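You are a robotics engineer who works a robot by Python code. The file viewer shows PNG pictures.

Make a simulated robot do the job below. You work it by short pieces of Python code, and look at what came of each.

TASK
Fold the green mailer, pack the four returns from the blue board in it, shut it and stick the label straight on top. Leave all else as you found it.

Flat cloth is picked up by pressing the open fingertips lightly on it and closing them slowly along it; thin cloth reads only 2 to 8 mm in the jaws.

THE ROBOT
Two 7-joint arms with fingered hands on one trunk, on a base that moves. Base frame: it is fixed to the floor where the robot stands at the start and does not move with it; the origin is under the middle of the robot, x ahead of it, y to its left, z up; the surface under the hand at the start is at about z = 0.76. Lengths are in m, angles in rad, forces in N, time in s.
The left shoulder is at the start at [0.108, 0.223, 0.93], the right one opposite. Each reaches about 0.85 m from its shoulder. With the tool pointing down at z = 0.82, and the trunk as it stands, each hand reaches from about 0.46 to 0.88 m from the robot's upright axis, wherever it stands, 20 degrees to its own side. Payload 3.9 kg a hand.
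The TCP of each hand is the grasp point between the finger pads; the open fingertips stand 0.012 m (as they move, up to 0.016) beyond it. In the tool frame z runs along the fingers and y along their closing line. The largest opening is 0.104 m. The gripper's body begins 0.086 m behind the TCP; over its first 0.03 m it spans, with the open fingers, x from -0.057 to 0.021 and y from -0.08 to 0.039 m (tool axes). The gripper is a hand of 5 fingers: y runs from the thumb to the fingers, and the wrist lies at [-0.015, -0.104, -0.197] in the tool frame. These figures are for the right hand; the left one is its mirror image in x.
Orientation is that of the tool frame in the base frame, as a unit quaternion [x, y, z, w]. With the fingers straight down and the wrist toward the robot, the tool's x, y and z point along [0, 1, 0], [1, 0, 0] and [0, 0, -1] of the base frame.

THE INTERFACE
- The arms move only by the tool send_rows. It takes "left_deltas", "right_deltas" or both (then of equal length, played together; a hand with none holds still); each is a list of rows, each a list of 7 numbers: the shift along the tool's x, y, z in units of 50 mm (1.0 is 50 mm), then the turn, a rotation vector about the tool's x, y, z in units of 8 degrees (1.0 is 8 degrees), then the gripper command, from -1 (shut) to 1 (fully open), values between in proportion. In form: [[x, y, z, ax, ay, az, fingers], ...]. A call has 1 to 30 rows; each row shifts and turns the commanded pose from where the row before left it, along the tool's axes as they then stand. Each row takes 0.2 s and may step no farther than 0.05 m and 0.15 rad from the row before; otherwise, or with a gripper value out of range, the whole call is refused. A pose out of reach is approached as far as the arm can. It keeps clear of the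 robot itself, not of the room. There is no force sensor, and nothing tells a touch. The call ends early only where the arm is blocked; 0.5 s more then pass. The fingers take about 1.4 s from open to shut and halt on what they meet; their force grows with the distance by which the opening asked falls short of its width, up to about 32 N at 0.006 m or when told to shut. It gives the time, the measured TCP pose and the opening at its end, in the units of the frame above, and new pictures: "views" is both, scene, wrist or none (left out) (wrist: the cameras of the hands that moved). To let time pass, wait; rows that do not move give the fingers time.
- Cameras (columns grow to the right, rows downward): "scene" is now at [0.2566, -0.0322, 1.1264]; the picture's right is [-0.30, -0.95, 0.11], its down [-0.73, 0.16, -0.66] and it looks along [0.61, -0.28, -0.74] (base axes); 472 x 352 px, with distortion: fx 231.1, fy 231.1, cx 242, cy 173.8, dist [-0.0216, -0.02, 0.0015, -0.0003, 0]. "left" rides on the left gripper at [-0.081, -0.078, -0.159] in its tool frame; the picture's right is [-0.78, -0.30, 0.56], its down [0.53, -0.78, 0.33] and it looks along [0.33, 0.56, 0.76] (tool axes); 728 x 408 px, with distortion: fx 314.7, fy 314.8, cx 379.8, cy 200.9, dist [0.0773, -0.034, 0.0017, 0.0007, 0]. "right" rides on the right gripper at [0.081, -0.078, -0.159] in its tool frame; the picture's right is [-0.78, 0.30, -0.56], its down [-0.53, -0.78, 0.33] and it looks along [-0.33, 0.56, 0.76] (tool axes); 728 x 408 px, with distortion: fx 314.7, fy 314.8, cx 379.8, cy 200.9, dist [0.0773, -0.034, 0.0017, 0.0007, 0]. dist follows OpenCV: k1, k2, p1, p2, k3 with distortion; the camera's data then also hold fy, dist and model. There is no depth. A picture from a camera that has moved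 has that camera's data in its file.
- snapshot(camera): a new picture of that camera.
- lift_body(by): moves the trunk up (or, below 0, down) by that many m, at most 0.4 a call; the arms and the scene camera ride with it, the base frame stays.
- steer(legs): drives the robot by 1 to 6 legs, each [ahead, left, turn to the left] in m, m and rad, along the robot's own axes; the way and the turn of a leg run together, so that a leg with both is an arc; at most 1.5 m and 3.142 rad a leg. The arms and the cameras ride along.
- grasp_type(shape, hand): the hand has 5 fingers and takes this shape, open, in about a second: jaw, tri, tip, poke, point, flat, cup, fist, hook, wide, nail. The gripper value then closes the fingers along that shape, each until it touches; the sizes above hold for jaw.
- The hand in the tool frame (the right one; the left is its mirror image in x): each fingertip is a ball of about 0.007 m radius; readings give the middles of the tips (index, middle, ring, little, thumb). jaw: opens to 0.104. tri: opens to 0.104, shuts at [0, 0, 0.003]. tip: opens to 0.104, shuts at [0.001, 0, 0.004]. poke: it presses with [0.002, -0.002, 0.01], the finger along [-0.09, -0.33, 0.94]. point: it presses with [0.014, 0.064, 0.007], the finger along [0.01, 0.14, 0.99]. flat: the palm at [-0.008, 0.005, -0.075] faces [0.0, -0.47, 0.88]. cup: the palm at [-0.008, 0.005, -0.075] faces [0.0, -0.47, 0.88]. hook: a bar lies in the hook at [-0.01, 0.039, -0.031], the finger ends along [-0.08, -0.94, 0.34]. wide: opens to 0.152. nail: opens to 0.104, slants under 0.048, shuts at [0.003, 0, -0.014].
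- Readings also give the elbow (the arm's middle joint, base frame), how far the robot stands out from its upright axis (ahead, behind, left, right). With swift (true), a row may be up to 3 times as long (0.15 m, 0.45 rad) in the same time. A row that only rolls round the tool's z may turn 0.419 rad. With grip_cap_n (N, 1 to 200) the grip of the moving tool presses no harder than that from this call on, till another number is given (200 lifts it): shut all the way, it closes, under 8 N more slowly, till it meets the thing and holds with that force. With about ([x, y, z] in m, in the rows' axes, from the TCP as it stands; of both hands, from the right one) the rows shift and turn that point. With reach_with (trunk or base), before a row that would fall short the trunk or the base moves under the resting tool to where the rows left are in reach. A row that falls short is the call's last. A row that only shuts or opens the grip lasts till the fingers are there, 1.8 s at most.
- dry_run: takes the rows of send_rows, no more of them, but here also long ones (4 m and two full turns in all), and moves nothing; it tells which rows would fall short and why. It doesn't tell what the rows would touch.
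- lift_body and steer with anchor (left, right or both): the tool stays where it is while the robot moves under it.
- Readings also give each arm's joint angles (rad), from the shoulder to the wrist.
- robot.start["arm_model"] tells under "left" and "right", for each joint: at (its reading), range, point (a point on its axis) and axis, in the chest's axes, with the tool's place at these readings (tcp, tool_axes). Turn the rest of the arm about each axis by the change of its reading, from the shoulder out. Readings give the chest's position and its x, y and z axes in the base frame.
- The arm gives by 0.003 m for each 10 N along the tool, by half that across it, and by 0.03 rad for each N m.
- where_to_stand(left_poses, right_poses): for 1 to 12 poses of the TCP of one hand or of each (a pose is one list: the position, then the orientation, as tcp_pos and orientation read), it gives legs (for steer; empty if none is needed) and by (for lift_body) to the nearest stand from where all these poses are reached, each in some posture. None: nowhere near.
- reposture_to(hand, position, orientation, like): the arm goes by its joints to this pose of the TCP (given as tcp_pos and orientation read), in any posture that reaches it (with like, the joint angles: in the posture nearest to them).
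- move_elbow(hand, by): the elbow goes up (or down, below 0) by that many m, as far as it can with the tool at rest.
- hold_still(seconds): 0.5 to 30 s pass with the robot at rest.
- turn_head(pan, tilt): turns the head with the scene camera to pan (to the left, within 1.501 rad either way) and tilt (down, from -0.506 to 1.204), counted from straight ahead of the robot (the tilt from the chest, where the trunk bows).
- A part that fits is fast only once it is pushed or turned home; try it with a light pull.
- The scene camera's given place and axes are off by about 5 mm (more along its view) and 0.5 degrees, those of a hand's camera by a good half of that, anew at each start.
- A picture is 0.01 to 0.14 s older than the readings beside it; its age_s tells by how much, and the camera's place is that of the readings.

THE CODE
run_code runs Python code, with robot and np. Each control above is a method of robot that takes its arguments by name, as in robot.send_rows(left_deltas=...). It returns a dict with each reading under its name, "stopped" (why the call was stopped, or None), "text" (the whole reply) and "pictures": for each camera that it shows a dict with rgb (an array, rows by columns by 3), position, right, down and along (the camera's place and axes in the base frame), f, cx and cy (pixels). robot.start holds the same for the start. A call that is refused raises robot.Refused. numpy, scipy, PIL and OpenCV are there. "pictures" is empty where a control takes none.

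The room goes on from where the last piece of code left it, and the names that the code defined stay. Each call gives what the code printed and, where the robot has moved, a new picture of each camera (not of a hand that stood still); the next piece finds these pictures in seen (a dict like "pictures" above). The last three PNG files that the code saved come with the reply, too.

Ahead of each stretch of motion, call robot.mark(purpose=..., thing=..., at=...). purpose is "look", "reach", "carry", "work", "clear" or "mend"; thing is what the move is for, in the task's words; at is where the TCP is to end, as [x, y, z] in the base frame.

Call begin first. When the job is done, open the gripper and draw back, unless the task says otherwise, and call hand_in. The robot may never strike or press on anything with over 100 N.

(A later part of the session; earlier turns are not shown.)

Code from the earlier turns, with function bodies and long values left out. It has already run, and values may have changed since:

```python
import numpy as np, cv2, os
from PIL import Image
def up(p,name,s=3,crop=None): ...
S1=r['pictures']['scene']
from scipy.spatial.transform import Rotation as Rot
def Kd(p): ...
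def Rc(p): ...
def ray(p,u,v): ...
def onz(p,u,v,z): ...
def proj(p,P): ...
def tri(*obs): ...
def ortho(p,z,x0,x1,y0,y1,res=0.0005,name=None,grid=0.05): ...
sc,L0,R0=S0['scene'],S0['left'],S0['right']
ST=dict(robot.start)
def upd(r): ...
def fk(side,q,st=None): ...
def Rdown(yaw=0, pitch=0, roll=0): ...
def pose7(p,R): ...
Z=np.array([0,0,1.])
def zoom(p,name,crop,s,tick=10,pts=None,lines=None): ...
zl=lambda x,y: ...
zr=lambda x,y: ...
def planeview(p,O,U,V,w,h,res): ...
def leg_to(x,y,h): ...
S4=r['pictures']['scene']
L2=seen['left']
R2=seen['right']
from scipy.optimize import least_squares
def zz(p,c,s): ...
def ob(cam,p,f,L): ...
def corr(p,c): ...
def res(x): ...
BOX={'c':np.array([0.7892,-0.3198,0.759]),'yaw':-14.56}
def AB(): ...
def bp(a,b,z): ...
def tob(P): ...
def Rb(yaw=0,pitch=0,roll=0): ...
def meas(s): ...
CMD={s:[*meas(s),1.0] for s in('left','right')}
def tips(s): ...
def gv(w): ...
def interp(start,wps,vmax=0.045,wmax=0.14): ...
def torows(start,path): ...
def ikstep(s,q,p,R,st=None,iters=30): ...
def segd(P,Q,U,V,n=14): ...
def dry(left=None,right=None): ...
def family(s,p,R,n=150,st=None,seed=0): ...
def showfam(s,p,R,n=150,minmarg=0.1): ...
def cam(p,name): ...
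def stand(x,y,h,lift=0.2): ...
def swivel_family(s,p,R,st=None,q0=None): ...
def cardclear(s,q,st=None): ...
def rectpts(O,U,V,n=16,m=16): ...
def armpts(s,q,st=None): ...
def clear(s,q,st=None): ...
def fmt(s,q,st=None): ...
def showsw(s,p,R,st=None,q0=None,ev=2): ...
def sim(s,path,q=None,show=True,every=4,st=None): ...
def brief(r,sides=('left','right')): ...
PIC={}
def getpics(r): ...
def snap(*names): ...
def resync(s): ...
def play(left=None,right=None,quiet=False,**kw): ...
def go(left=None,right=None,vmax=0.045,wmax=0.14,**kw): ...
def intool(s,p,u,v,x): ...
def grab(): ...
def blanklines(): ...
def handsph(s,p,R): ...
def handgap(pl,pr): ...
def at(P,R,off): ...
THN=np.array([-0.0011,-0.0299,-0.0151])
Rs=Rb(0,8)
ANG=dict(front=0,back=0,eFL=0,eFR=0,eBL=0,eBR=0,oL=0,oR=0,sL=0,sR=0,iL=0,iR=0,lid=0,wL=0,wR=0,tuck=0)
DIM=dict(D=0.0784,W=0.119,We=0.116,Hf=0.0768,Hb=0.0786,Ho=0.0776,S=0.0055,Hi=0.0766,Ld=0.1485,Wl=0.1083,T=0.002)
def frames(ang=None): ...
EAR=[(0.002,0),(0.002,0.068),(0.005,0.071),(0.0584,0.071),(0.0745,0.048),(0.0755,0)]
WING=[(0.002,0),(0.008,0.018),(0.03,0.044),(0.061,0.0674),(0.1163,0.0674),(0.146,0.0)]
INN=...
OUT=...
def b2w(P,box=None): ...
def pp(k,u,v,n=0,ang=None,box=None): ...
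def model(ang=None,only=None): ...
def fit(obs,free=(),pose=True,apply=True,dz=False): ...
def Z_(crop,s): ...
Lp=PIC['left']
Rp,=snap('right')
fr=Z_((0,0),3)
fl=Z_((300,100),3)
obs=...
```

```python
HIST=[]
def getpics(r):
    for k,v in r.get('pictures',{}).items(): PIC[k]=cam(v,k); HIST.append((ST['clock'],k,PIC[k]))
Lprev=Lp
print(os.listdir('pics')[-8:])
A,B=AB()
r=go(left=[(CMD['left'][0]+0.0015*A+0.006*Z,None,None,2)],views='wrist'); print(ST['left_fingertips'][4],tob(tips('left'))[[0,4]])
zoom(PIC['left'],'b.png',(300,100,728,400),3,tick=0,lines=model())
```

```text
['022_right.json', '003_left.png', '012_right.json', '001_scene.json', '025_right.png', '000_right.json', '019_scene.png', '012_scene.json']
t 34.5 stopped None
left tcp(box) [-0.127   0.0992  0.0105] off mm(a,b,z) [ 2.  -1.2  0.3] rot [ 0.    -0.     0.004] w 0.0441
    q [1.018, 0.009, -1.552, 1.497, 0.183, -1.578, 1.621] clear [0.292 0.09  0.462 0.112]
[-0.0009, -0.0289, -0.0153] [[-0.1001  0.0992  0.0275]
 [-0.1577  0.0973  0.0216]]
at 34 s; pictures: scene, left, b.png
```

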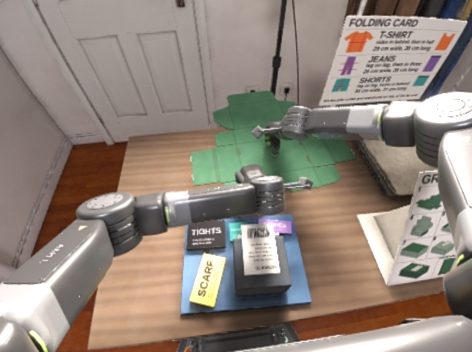

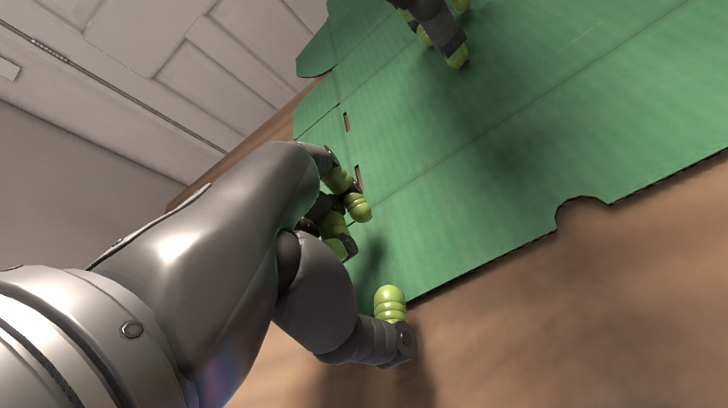

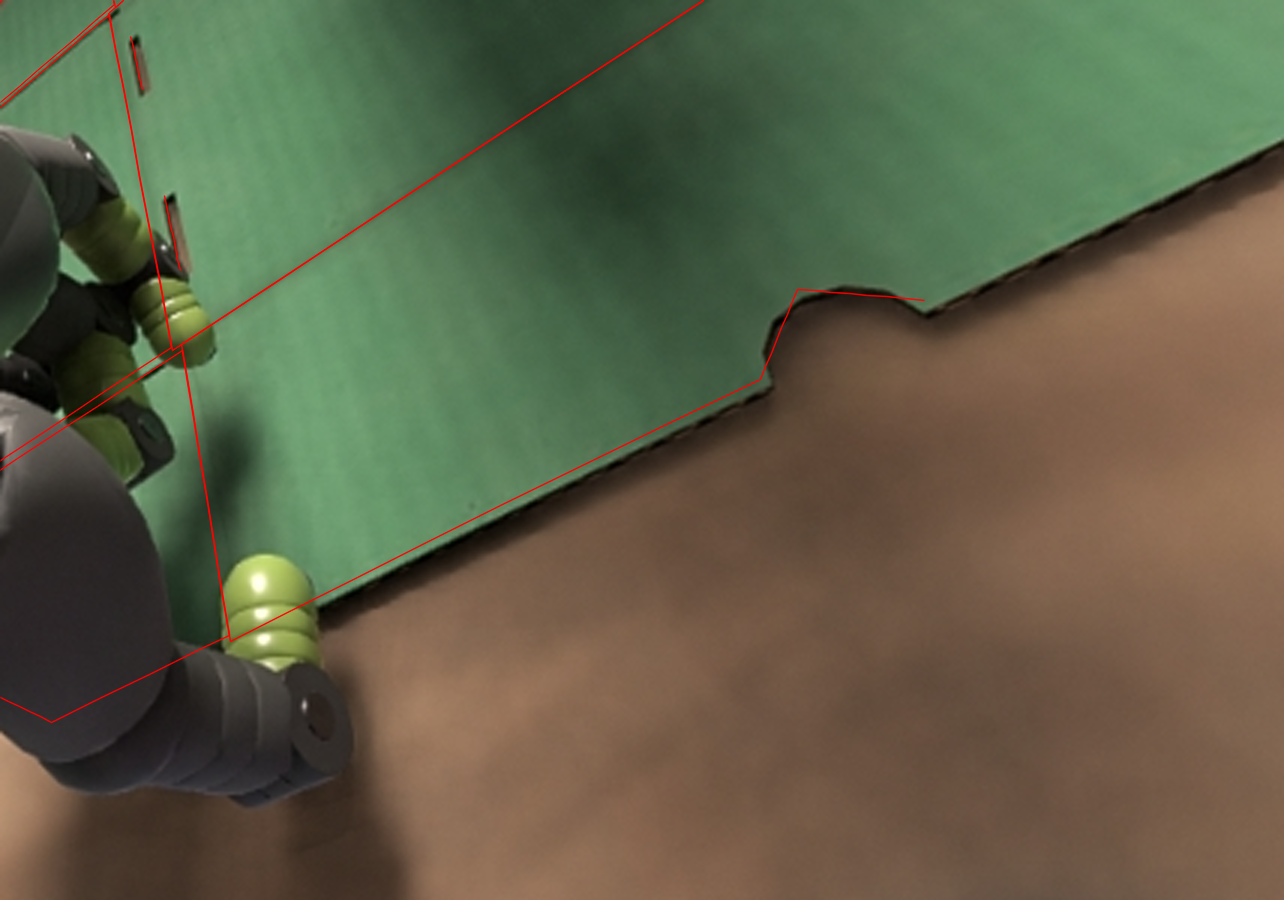

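```python
A,B=AB(); CMD['left'][0]=CMD['left'][0]+0.0016*A-0.0013*B+0.0004*Z
THN=np.array([-0.001,-0.0295,-0.015]); Rs=Rb(0,8)
robot.mark(purpose="mend",thing="front wall of the green mailer (take its edge again)",at=list(map(float,at(bp(-0.155,0.098,0.022),Rs,THN))))
T=lambda a,z,n=1,b=0.098:(at(bp(a,b,z),Rs,THN),Rs,None,n)
r=go(left=[T(-0.168,0.017,2),T(-0.167,0.0068,3),T(-0.159,0.0068,3)],right=[(CMD['right'][0]-0.0015*Z,None,None,2)],views='wrist'); print(ST['left_fingertips'][4],tob(tips('left'))[[0,4]])
zoom(PIC['left'],'a.png',(300,100,728,400),3,tick=0,lines=model())
r=go(left=[T(-0.157,0.012,3),T(-0.154,0.022,4)],views='wrist'); print(ST['left_fingertips'][4],tob(tips('left'))[[0,4]])
zoom(PIC['left'],'b.png',(300,100,728,400),3,tick=0,lines=model())
```

```text
t 36.2 stopped None
left tcp(box) [-0.1298  0.0993 -0.0037] off mm(a,b,z) [-2.1  0.3  0.2] rot [0.004 0.003 0.001] w 0.0441
    q [1.011, 0.016, -1.581, 1.48, 0.18, -1.529, 1.621] clear [0.296 0.079 0.462 0.098]
right tcp(box) [0.0209 0.0015 0.0151] off mm(a,b,z) [0.5 1.3 5.4] rot [ 0.002 -0.003  0.   ] w 0.035
    q [1.538, 0.515, -2.07, 1.271, -2.164, 0.599, -2.016] clear [0.097 0.251 0.255 0.122]
[-0.0009, -0.0298, -0.0154] [[-0.1028  0.0985  0.0132]
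 [-0.1614  0.0983  0.0075]]
t 38.0 stopped None
left tcp(box) [-0.1229  0.0983  0.0118] off mm(a,b,z) [-0.2 -0.7  0.5] rot [ 0.003  0.002 -0.002] w 0.0441
    q [1.031, 0.019, -1.555, 1.497, 0.197, -1.546, 1.597] clear [0.296 0.094 0.457 0.113]
[-0.0009, -0.0298, -0.0154] [[-0.096   0.0974  0.0287]
 [-0.1545  0.0974  0.023 ]]
at 38 s; pictures: scene, right, left, a.png, b.png
```

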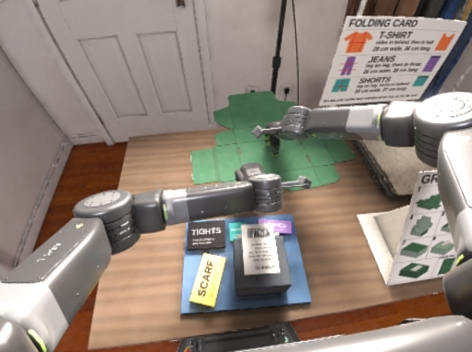

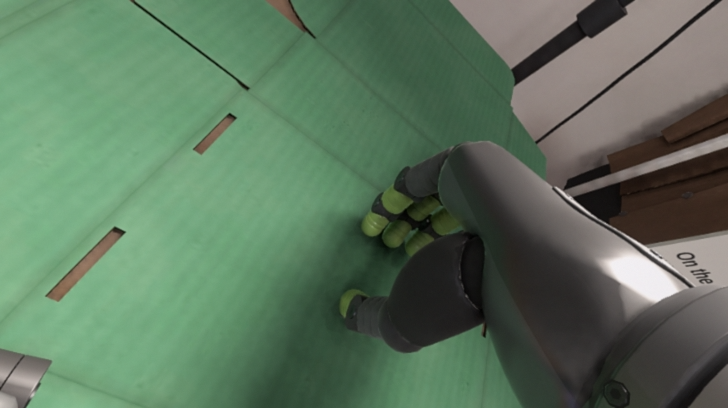

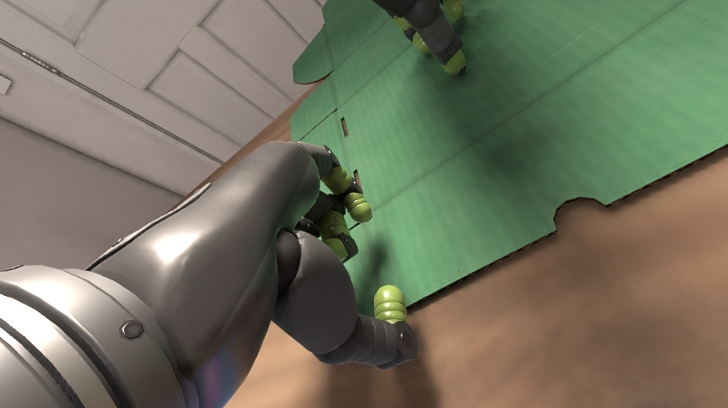

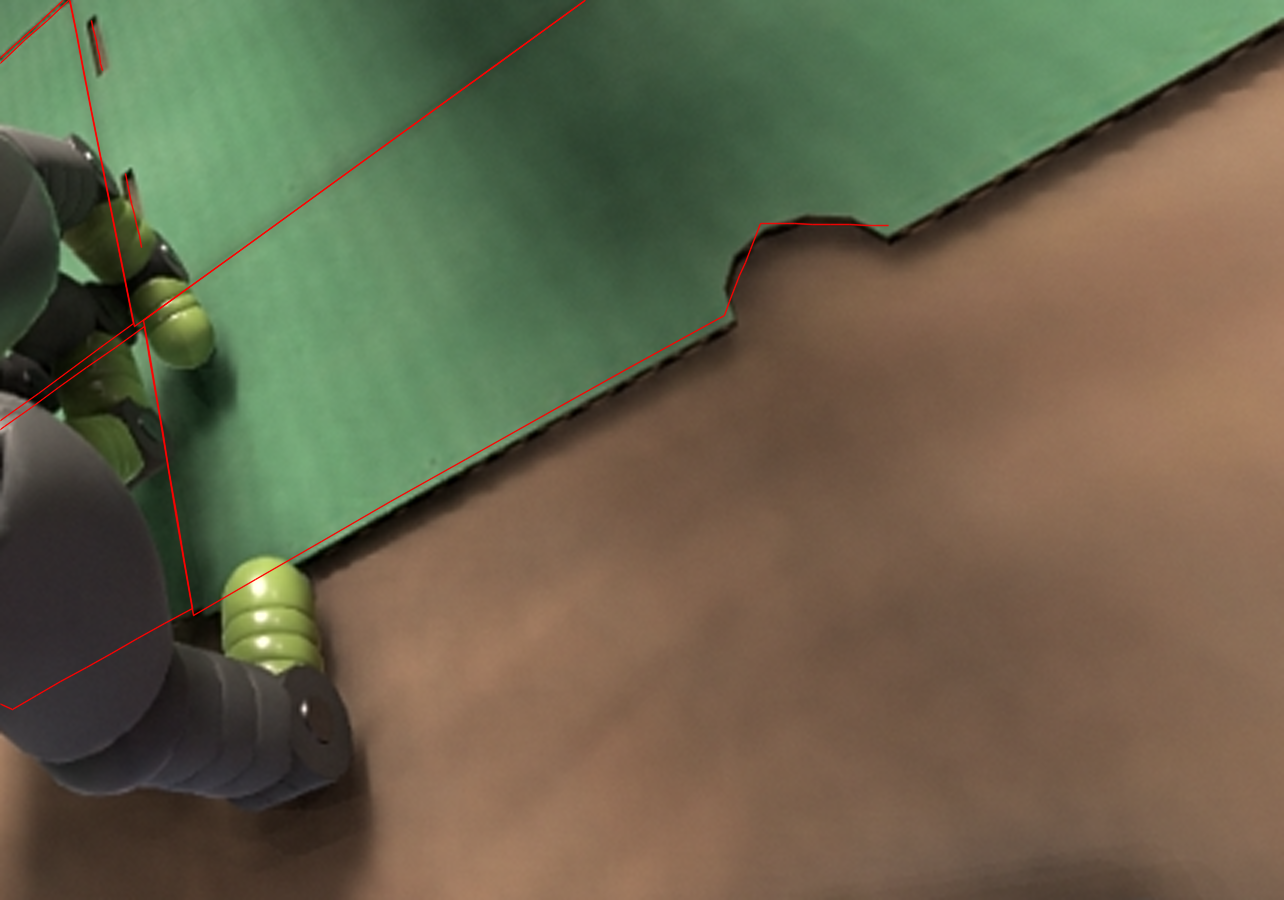

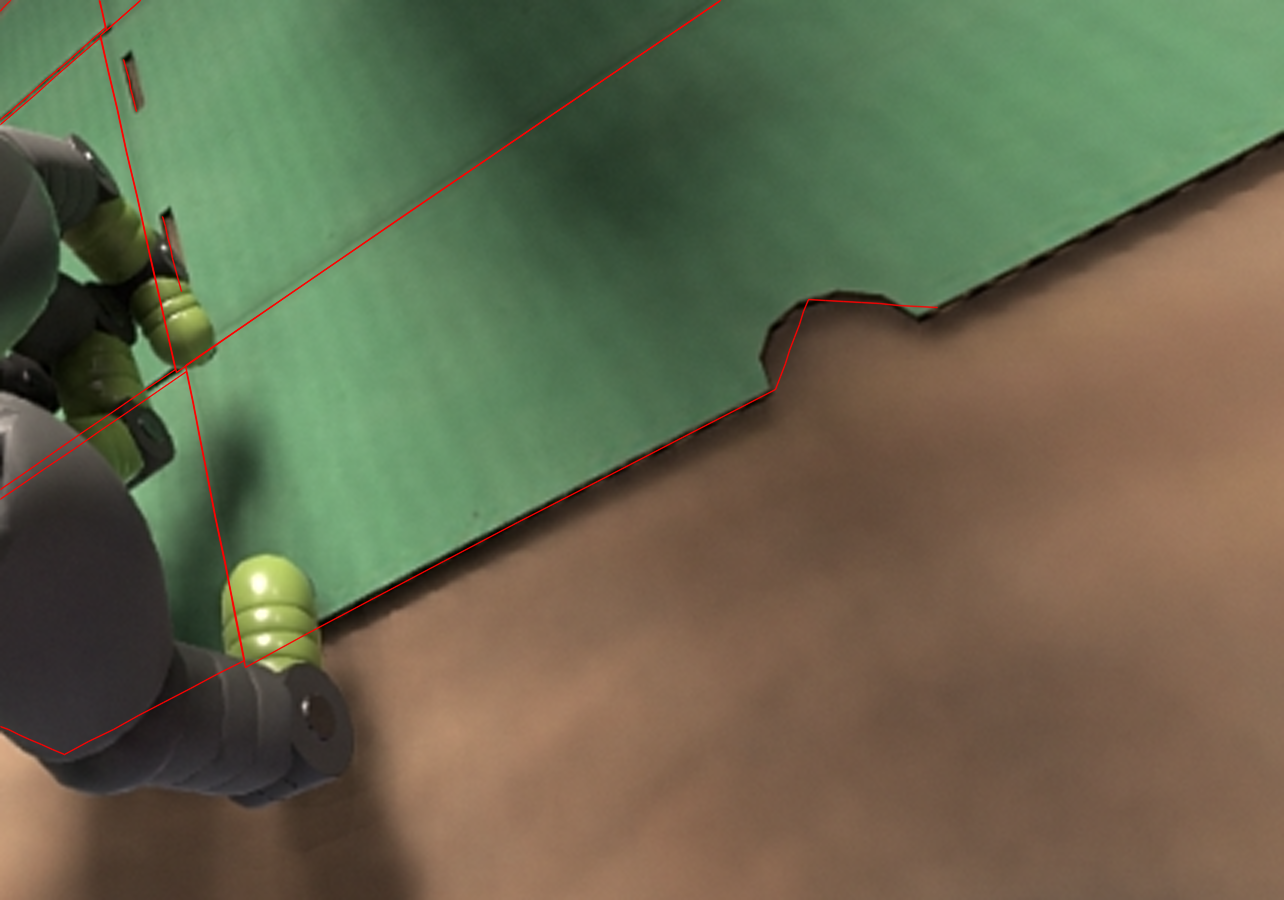

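```python
Lp=PIC['left']
def crop(p,c,s,g=1.0):
    im=np.asarray(p['rgb'],np.uint8)[c[1]:c[3],c[0]:c[2]]; im=(255*(im/255.)**g).astype(np.uint8)
    return cv2.resize(im,None,fx=s,fy=s,interpolation=cv2.INTER_LANCZOS4)
Image.fromarray(np.hstack([crop(Lp,(430,35,480,85),12,0.6),crop(Lp,(335,180,385,230),12,0.6)])).save('a.png')
Image.fromarray(np.hstack([crop(L2,(395,338,445,388),12,0.7),crop(R2,(305,348,355,398),12,0.7)])).save('b.png')
Image.fromarray(np.hstack([crop(sc,(95,130,135,170),15,0.7),crop(S4,(178,55,208,95),15,0.7),crop(S1,(295,150,325,190),15,0.7)])).save('c.png')
print(proj(Lp,tips('right')[4]))
p,R=meas('left'); 
Lq=cam(L0,'left'); p0=np.array(robot.start['left_tcp_pos']); R0m=Rot.from_quat(robot.start['left_orientation']).as_matrix()
for off in([0,0,0],[0,-0.007,0],[0,0,0.007],[0,-0.007,0.007],[-0.005,-0.007,0.007],[0.005,-0.007,0.007]): print(off,proj(Lq,p0+R0m@(np.array([0.0004,-0.0587,0.0017])+off)))
```

```text
[[451.7402  61.3667]]
[0, 0, 0] [[421.0491 364.0582]]
[0, -0.007, 0] [[426.4214 379.7256]]
[0, 0, 0.007] [[427.2818 363.4653]]
[0, -0.007, 0.007] [[432.6508 378.6117]]
[-0.005, -0.007, 0.007] [[440.9115 375.0578]]
[0.005, -0.007, 0.007] [[424.5587 382.1102]]
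at 38 s; pictures: a.png, b.png, c.png
```

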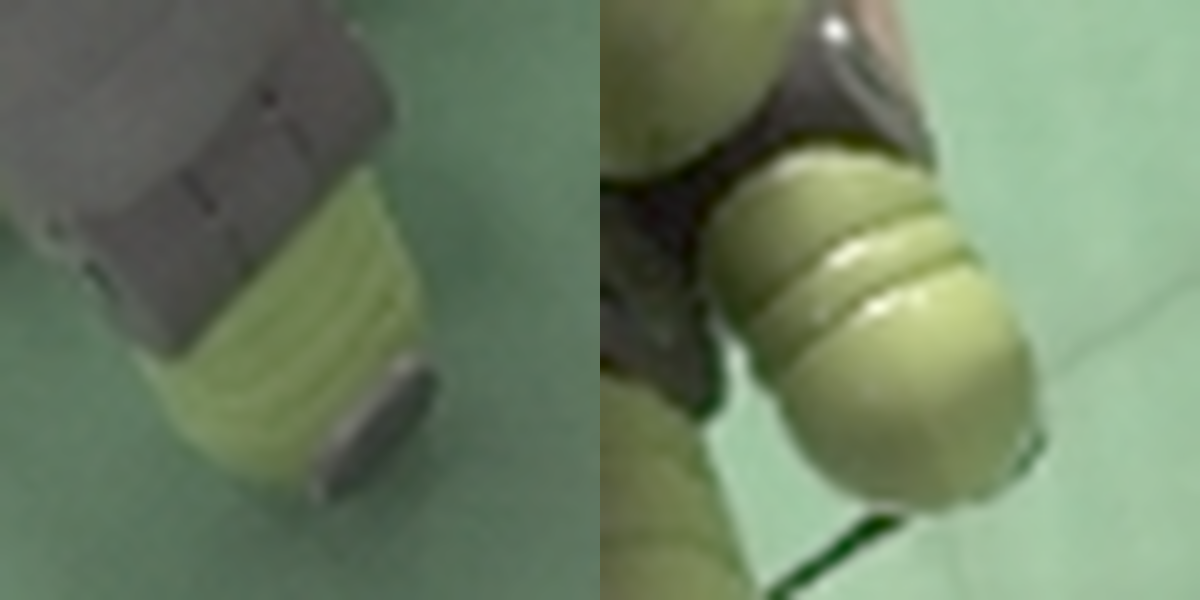

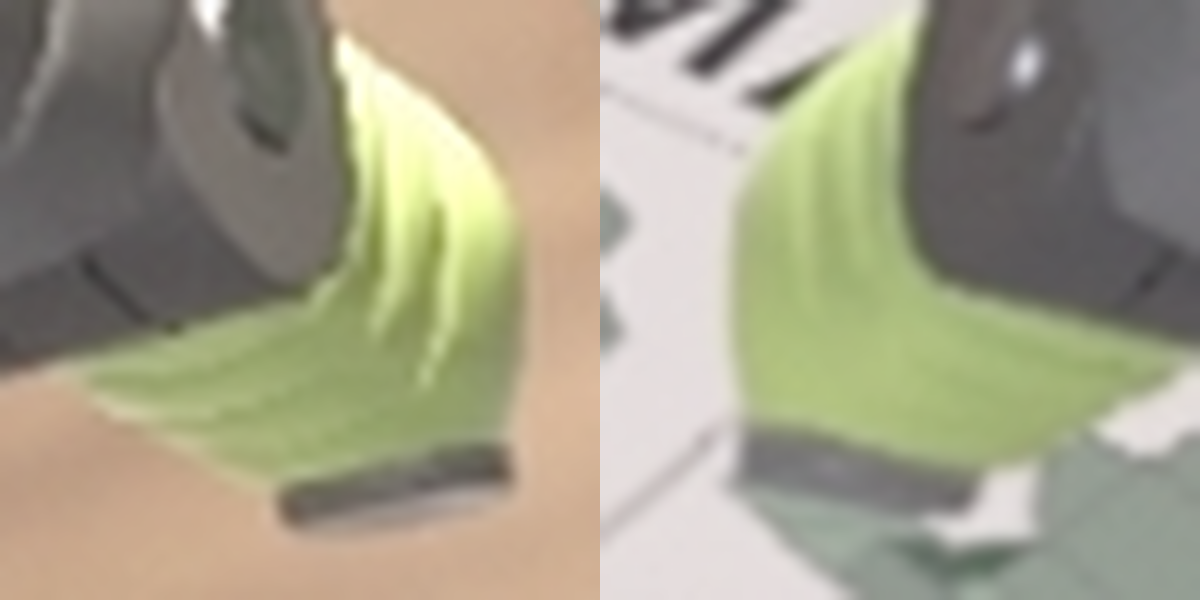

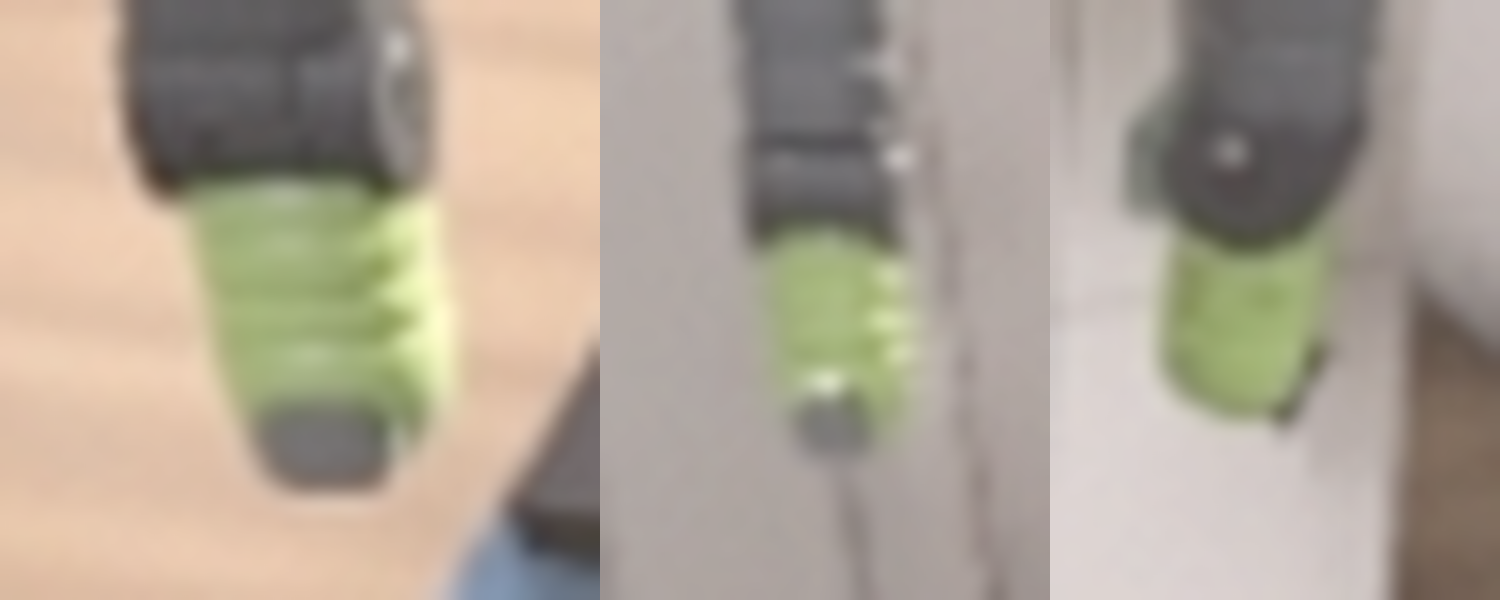

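```python
Rs=Rb(0,7)
r=go(left=[T(-0.167,0.018,2),T(-0.165,0.0069,3)],quiet=True)
r=go(left=[(None,None,-1.0,1)],grip_cap_n=3,views='wrist'); print(ST['left_fingertips'],tob(tips('left'))[[0,4]])
zoom(PIC['left'],'a.png',(300,100,728,400),3,tick=0,lines=model())
```

```text
t 42.5 stopped None
left tcp(box) [-0.1357  0.0994 -0.0031] off mm(a,b,z) [-1.8  0.4  1.3] rot [-0.003 -0.003  0.   ] w 0.0025
    q [0.995, 0.019, -1.569, 1.497, 0.175, -1.539, 1.616] clear [0.295 0.076 0.466 0.097]
[[-0.0041, 0.0009, -0.0149], [0.0093, -0.0037, -0.0526], [0.0247, -0.0065, -0.0593], [0.0361, -0.0064, -0.0664], [-0.0019, -0.018, -0.0152]] [[-0.1367  0.0953  0.0118]
 [-0.1555  0.0975  0.0097]]
at 43 s; pictures: scene, left, a.png
```

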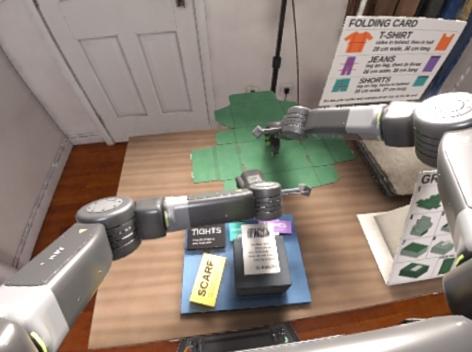

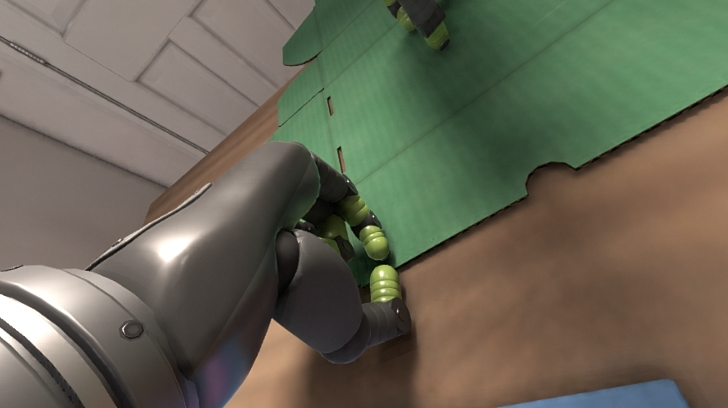

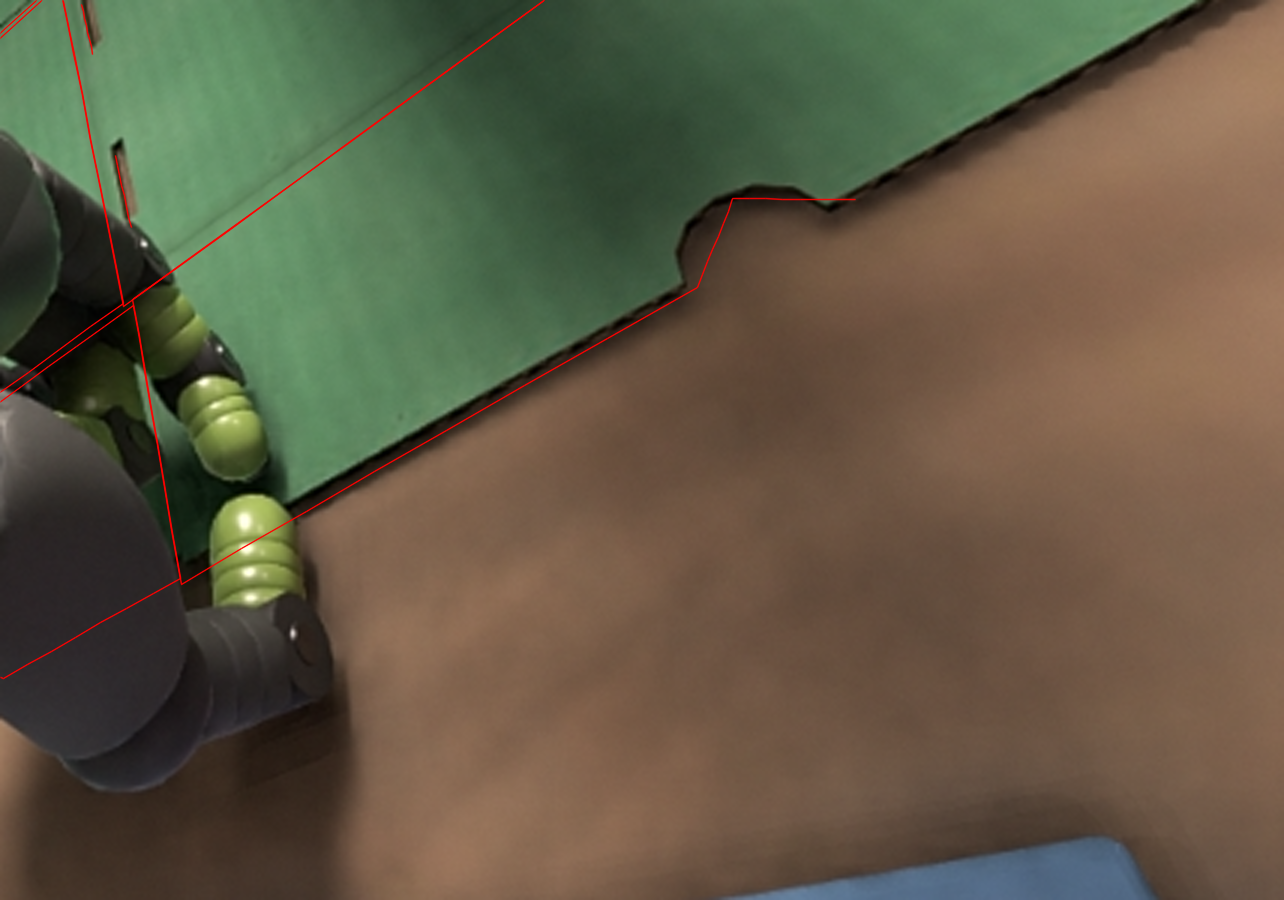

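```python
Lprev=PIC['left']
r=go(left=[(CMD['left'][0]+0.005*Z,None,None,2)],views='wrist'); print(ST['left_fingertips'],tob(tips('left'))[[0,4]])
zoom(PIC['left'],'a.png',(300,100,728,400),3,tick=0,lines=model())
```

```text
t 44.0 stopped None
left tcp(box) [-0.1358  0.0997  0.0005] off mm(a,b,z) [-1.9  0.7 -0.1] rot [-0.003 -0.003  0.   ] w 0.0003
    q [1.011, 0.021, -1.578, 1.508, 0.188, -1.548, 1.627] clear [0.295 0.078 0.467 0.101]
[[-0.0041, 0.0009, -0.0149], [0.0093, -0.0037, -0.0526], [0.0247, -0.0065, -0.0593], [0.0361, -0.0064, -0.0664], [-0.0031, -0.0136, -0.0148]] [[-0.1368  0.0957  0.0154]
 [-0.1512  0.0967  0.0135]]
at 44 s; pictures: scene, left, a.png
```

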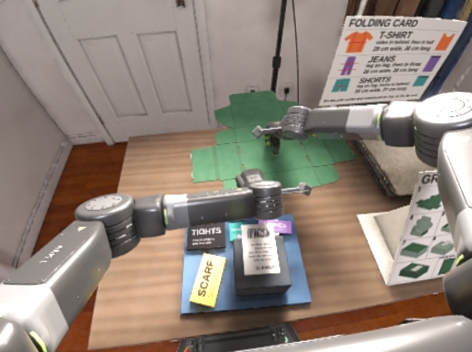

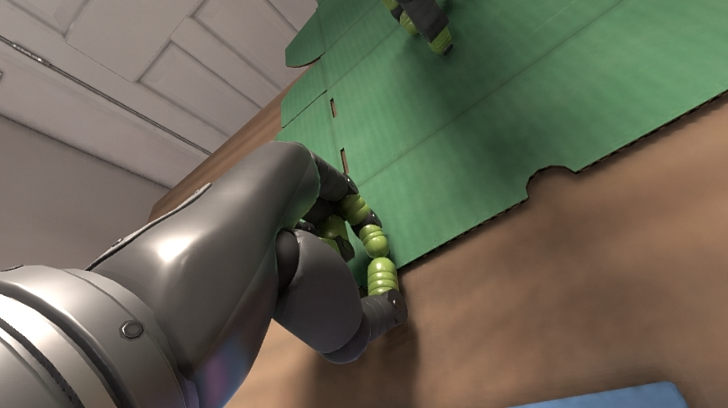

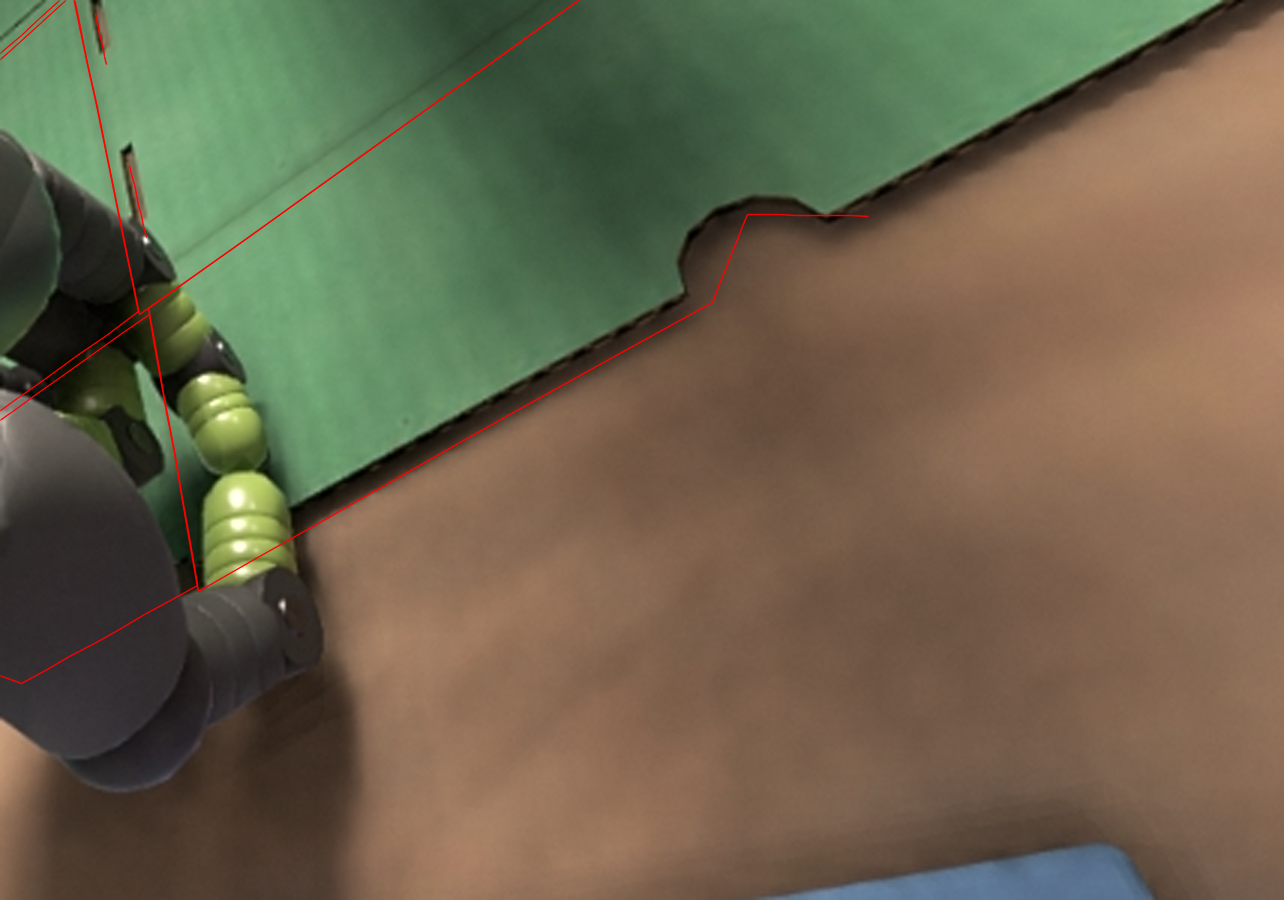

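```python
import json
fs=sorted(os.listdir('pics')); print([f for f in fs if f.endswith('left.png')])
print(open('pics/'+[f for f in fs if f.endswith('left.json')][-1]).read()[:600])
Lp=PIC['left']; Rp,=snap('right')
def enh(p,name,crop,s):
    q=dict(p); im=np.asarray(p['rgb'],np.float32); bl=cv2.GaussianBlur(im,(0,0),6); q['rgb']=np.clip(128+(im-bl)*5+ (bl-128)*0.6,0,255).astype(np.uint8); zoom(q,name,crop,s,tick=0)
enh(Lp,'a.png',(300,40,728,340),3); enh(Rp,'b.png',(0,0,400,408),3)
```

```text
['000_left.png', '001_left.png', '003_left.png', '005_left.png', '007_left.png', '010_left.png', '012_left.png', '015_left.png', '018_left.png', '022_left.png', '023_left.png', '025_left.png', '027_left.png', '029_left.png', '031_left.png', '032_left.png', '033_left.png', '034_left.png', '035_left.png', '036_left.png', '037_left.png', '038_left.png', '039_left.png', '040_left.png', '041_left.png', '042_left.png', '044_left.png', '045_left.png', '046_left.png', '047_left.png', '048_left.png', '050_left.png', '051_left.png', '052_left.png', '053_left.png']
{"position": [0.5741, -0.2373, 0.91], "right": [-0.4272, -0.6859, -0.5891], "down": [-0.5521, 0.7139, -0.4308], "along": [0.716, 0.1412, -0.6836], "f": 314.7, "cx": 379.8, "cy": 200.9, "fy": 314.8, "dist": [0.0773, -0.034, 0.0017, 0.0007, 0], "model": "radial", "age_s": 0.042}
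at 44 s; pictures: a.png, b.png
```

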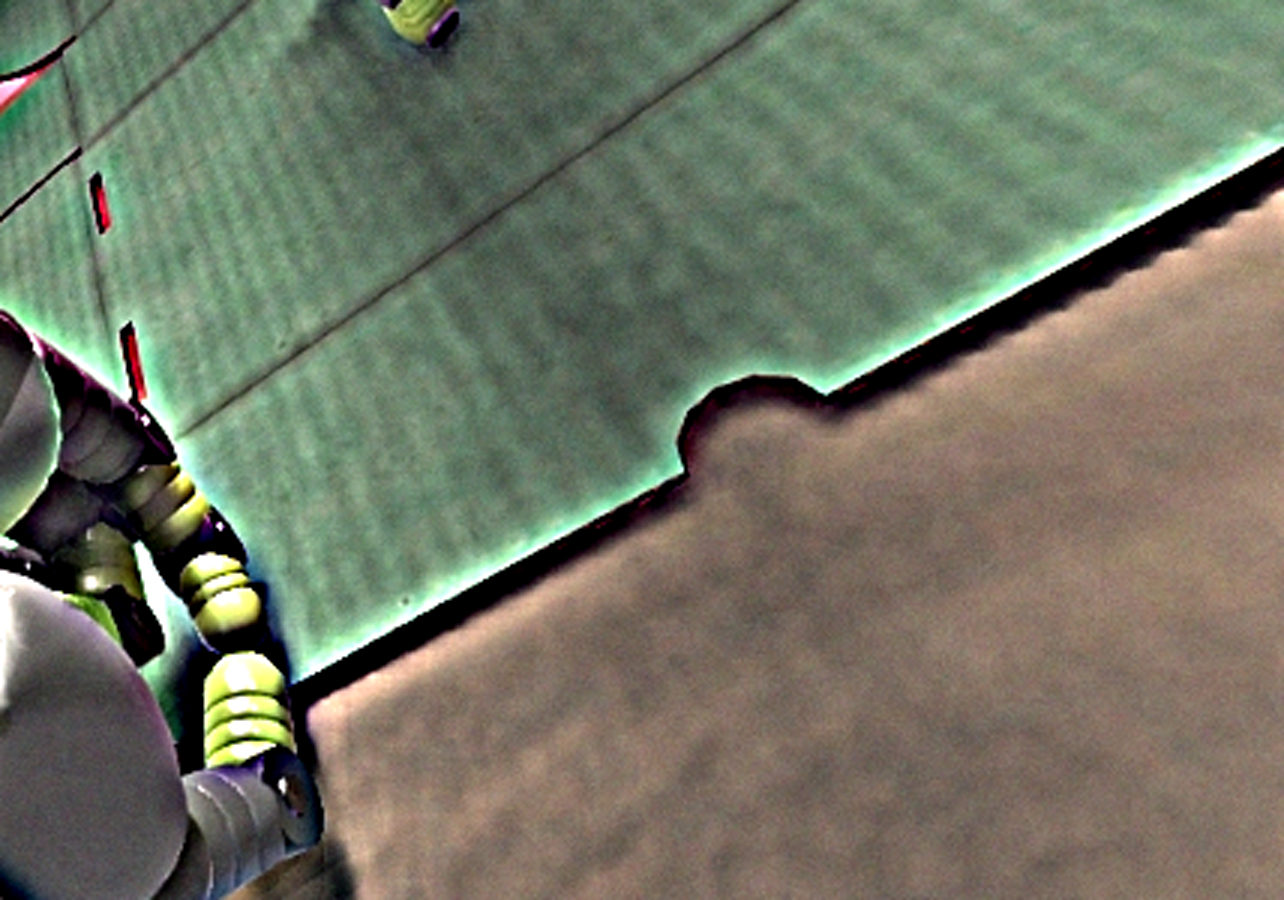

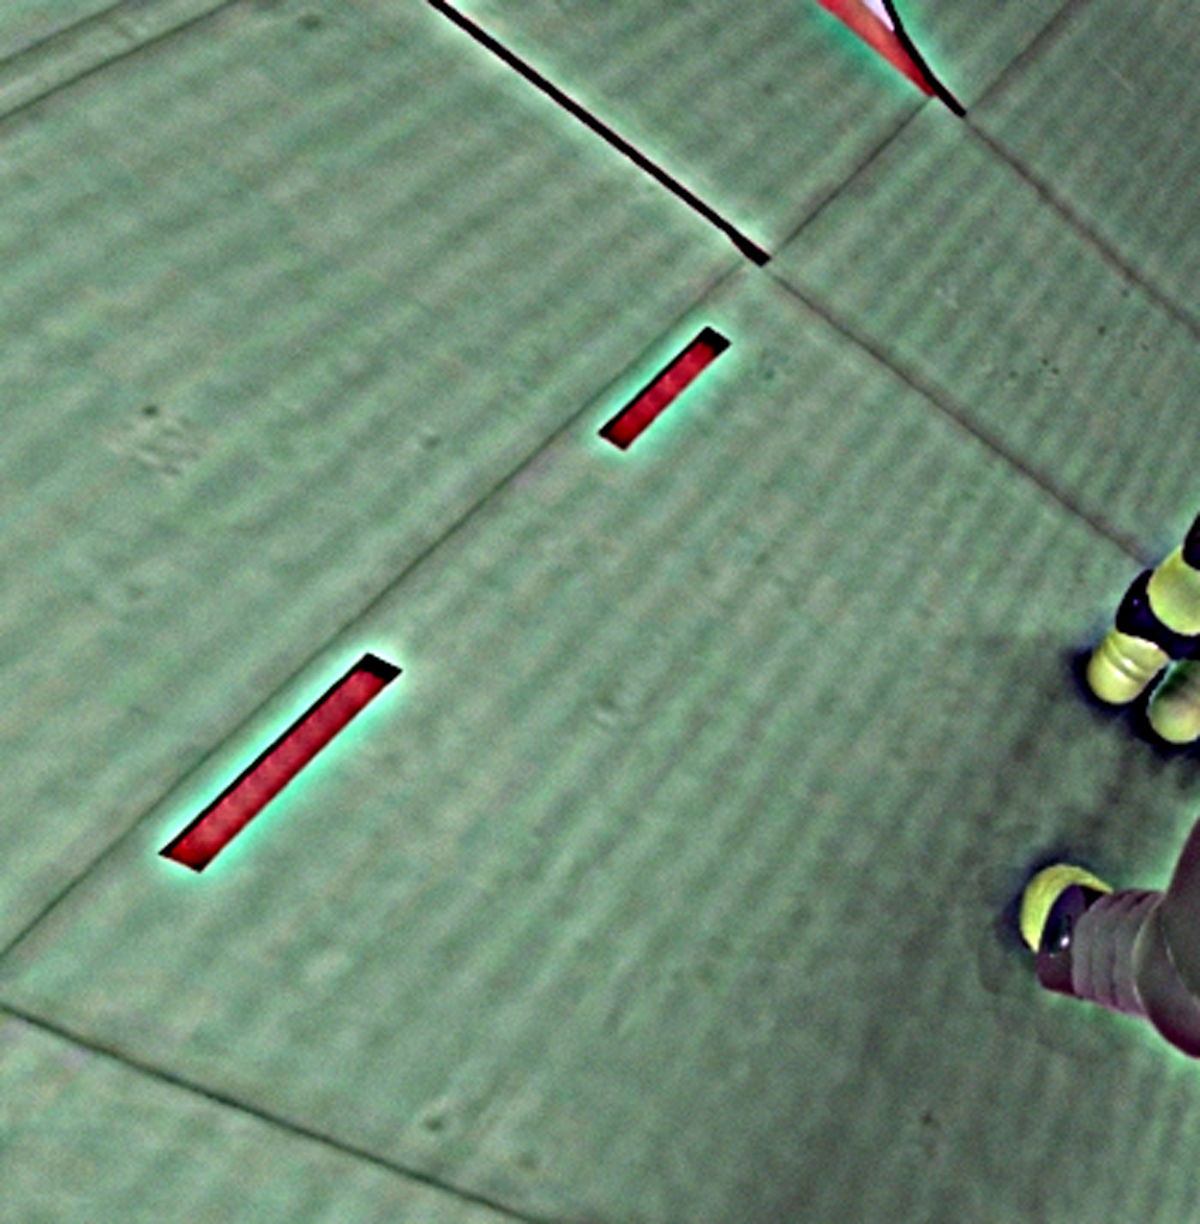

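```python
fr=Z_((0,0),3); fl=Z_((300,40),3)
FC=((-.12,-.0784),(.12,-.0784)); BC=((-.12,.0784),(.12,.0784)); FE=((-.116,.0768),(.116,.0768))
obsR=[(Rp,'floor',.112,-.0405,*fr(282,762)),(Rp,'floor',.112,.0405,*fr(665,388)),(Rp,'floor',*FC,*fr(20,1010),'l'),(Rp,'floor',*FC,*fr(520,1212),'l'),(Rp,'floor',*BC,*fr(790,290),'l'),(Rp,'floor',*BC,*fr(1130,553),'l')]
obsL=[(Lp,'floor',.112,.0405,*fl(100,203)),(Lp,'floor',.112,-.0405,*fl(133,362)),(Lp,'floor',*FC,*fl(200,422),'l'),(Lp,'floor',*FC,*fl(780,12),'l'),(Lp,'floor',*BC,*fl(230,18),'l'),(Lp,'front',.0117,.0768,*fl(682,472)),(Lp,'front',-.0117,.0768,*fl(826,394)),(Lp,'front',*FE,*fl(300,682),'l'),(Lp,'front',*FE,*fl(1270,152),'l')]
fit(obsL,free=('front',),apply=False); fit(obsR,apply=False,dz=True); fit(obsL+obsR,free=('front',))
for nm,uv in dict(s1=(161,852),s2=(199,871),s3=(402,670),s4=(369,654),s5=(599,433),s6=(623,449),s7=(730,342),s8=(709,327),side1=(10,952),side2=(720,283),spine1=(10,115),spine1b=(230,5),spine2=(5,66),spine2b=(110,8),earcr=(850,178),wingcr=(1050,30),lidh=(1150,292)).items(): print(nm,tob(onz(Rp,*fr(*uv),0.763)))
```

```text
box [ 0.7995 -0.3226  0.761 ] yaw -17.19 moved [ 6.1 -0.2 -0. ] {'front': np.float64(-0.5)} res [-0.3 -0.3 -0.6 -0.3  0.4 -0.1 -0.7 -0.6  0.3  0.7 -0.3  0.1  0.1]
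box [ 0.8016 -0.3219  0.7569] yaw -17.03 moved [ 8.   1.  -4.1] {} res [ 3.2 -4.1 -2.1  0.4  2.   1.2  0.8  0.1]
box [ 0.8009 -0.3227  0.761 ] yaw -17.05 moved [ 7.5  0.1 -0. ] {'front': np.float64(-2.4)} res [-0.7 -0.6 -1.  -1.  -0.6 -1.8 -1.3 -0.5  0.3 -0.2  0.1  0.4 -0.3  3.5 -4.3  0.3 -1.8  4.8  3.8 -2.8 -2.9]
s1 [-0.0572  0.1143  0.002 ]
s2 [-0.0574  0.1096  0.002 ]
s3 [-0.0251  0.1093  0.002 ]
s4 [-0.0253  0.1139  0.002 ]
s5 [0.0243 0.1138 0.002 ]
s6 [0.0243 0.1093 0.002 ]
s7 [0.0565 0.1091 0.002 ]
s8 [0.0564 0.1136 0.002 ]
side1 [-0.0724  0.1183  0.002 ]
side2 [0.0667 0.1177 0.002 ]
spine1 [0.0149 0.1964 0.002 ]
spine1b [0.0522 0.1961 0.002 ]
spine2 [0.0208 0.2026 0.002 ]
spine2b [0.0388 0.2033 0.002 ]
earcr [0.1129 0.1147 0.002 ]
wingcr [0.2106 0.1048 0.002 ]
lidh [0.1538 0.042  0.002 ]
at 44 s; pictures: none, as the robot has not moved
```

```python
ANG['front']=0; DIM.update(W=0.118,Ho=0.0783,S=0.0066,Hi=0.0758,Wl=0.1055,We=0.115)
WING[:]=[(0.002,0),(0.008,0.021),(0.03,0.047),(0.061,0.070),(0.1163,0.070),(0.146,0.0)]
def b2R(M):
    t=np.radians(BOX['yaw']); return Rot.from_euler('z',t).as_matrix()@M
def Ryz(y,z):
    y=np.array(y,float); y/=np.linalg.norm(y); z=np.array(z,float); z-=y*(y@z); z/=np.linalg.norm(z); return b2R(np.array([np.cross(y,z),y,z]).T)
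def rotb(P,R,a0,z0,deg):
    """rotate a pose about the b-parallel axis through (a0,z0); positive lifts what lies beyond it"""
    A,B=AB(); M=Rot.from_rotvec(-B*np.radians(deg)).as_matrix(); O=bp(a0,0,z0); return O+M@(P-O),M@R
def wingpose(om,psi,u=0.07,v=0.048,ang=None):
    g=dict(ang or {}); g['wL']=om; O,U,V,N=frames(g)['wL']; ps=np.radians(psi)
    return b2w(O+u*U+v*V-0.001*N),Ryz(N,-V*np.cos(ps)+U*np.sin(ps))
Pg,Rg=wingpose(60,28)
THJ=np.array([0.0004,-0.0587,0.0017])
Pin=at(bp(0.225,0.192,-0.012),Rg,THJ)
print('grip',tob(Pg),'insert',tob(Pin),'cam/wrist z',tob(handsph('left',Pin,Rg)[0])[[0,3]])
for hd_,x_,y_ in((-55,0.2976,0.068),(-62,0.2976,0.068),(-60,0.285,0.02),(-68,0.285,0.02)):
    st=stand(x_,y_,np.radians(hd_)); sh=fk('left',ST['left_joint angles'],st)[2][1]; shr=fk('right',ST['right_joint angles'],st)[2][1]
    d=lambda s_,P,R,m:np.linalg.norm(P+R@np.array([m*0.015,-0.104,-0.197])-s_)
    print(hd_,x_,y_,'left wrist dist insert %.3f grip %.3f'%(d(sh,Pin,Rg,1),d(sh,Pg,Rg,1)),'right front pin %.3f floor pin %.3f'%(d(shr,bp(-0.115,0.02,0.013),Rb(0,10),-1),d(shr,bp(-0.04,0.0,0.013),Rb(0,10),-1)))
```

```text
grip [0.227  0.1304 0.0431] insert [0.2238 0.1418 0.0185] cam/wrist z [[0.0777 0.2606 0.0681]
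 [0.1446 0.3224 0.1232]]
-55 0.2976 0.068 left wrist dist insert 0.648 grip 0.642 right front pin 0.508 floor pin 0.578
-62 0.2976 0.068 left wrist dist insert 0.629 grip 0.623 right front pin 0.529 floor pin 0.600
-60 0.285 0.02 left wrist dist insert 0.630 grip 0.623 right front pin 0.520 floor pin 0.589
-68 0.285 0.02 left wrist dist insert 0.614 grip 0.606 right front pin 0.541 floor pin 0.612
at 44 s; pictures: none, as the robot has not moved
```

```python
def wts(l=None,r=None):
    kw={}
    if l: kw['left_poses']=[pose7(*k) for k in l]
    if r: kw['right_poses']=[pose7(*k) for k in r]
    w=robot.where_to_stand(**kw)
    if w.get('legs') is None: print(w['text']); return
    x,y,h=ST['robot x, y, heading']
    for a,b,t in w['legs']:
        if abs(t)<1e-6: d=np.array([a,b])
        else: d=np.array([[np.sin(t),-(1-np.cos(t))],[1-np.cos(t),np.sin(t)]])@np.array([a,b])/t
        x+=np.cos(h)*d[0]-np.sin(h)*d[1]; y+=np.sin(h)*d[0]+np.cos(h)*d[1]; h+=t
    print(w['text'].replace('\n',' '),'-> x %.3f y %.3f h %.0f | table dist %.3f t %.3f leg %.3f stool %.3f'%(x,y,np.degrees(h),0.373-(0.942*x-0.335*y),0.335*x+0.942*y,np.hypot(x-0.52,y-0.27),np.hypot(x-0.30,y+0.325)))
wts([(Pin,Rg),(Pg,Rg)],[(bp(-0.115,0.02,0.013),Rb(0,10)),(bp(-0.04,0.0,0.013),Rb(0,10))])
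wts([(Pin,Rg),(Pg,Rg)])
for a in(0.1,0.15,0.2,0.25,0.3):
    print(a,end=' '); wts([(bp(a,0.3,0.013),Rb())],[(bp(a,0.05,0.013),Rb())])
```

```text
legs: [[0.45, 0.45, 0.0], [0.0, 0.0, -1.047]] by: -0.1 -> x 0.881 y 0.323 h -81 | table dist -0.348 t 0.599 leg 0.364 stool 0.870
legs: [[0.45, 0.45, 0.0], [0.0, 0.0, -1.047]] by: 0.0 -> x 0.881 y 0.323 h -81 | table dist -0.348 t 0.599 leg 0.364 stool 0.870
0.1 legs: [] by: -0.2 -> x 0.297 y 0.068 h -21 | table dist 0.115 t 0.163 leg 0.301 stool 0.393
0.15 legs: [] by: -0.2 -> x 0.297 y 0.068 h -21 | table dist 0.115 t 0.163 leg 0.301 stool 0.393
0.2 legs: [[0.45, 0.45, 0.0], [0.0, 0.0, -0.524]] by: 0.0 -> x 0.881 y 0.323 h -51 | table dist -0.348 t 0.599 leg 0.364 stool 0.870
0.25 legs: [[0.45, 0.45, 0.0], [0.0, 0.0, -0.524]] by: 0.0 -> x 0.881 y 0.323 h -51 | table dist -0.348 t 0.599 leg 0.364 stool 0.870
0.3 legs: [[1.2, 0.225, 0.0], [0.0, 0.0, 0.262]] by: 0.0 -> x 1.497 y -0.160 h -6 | table dist -1.091 t 0.351 leg 1.067 stool 1.208
at 44 s; pictures: scene
```

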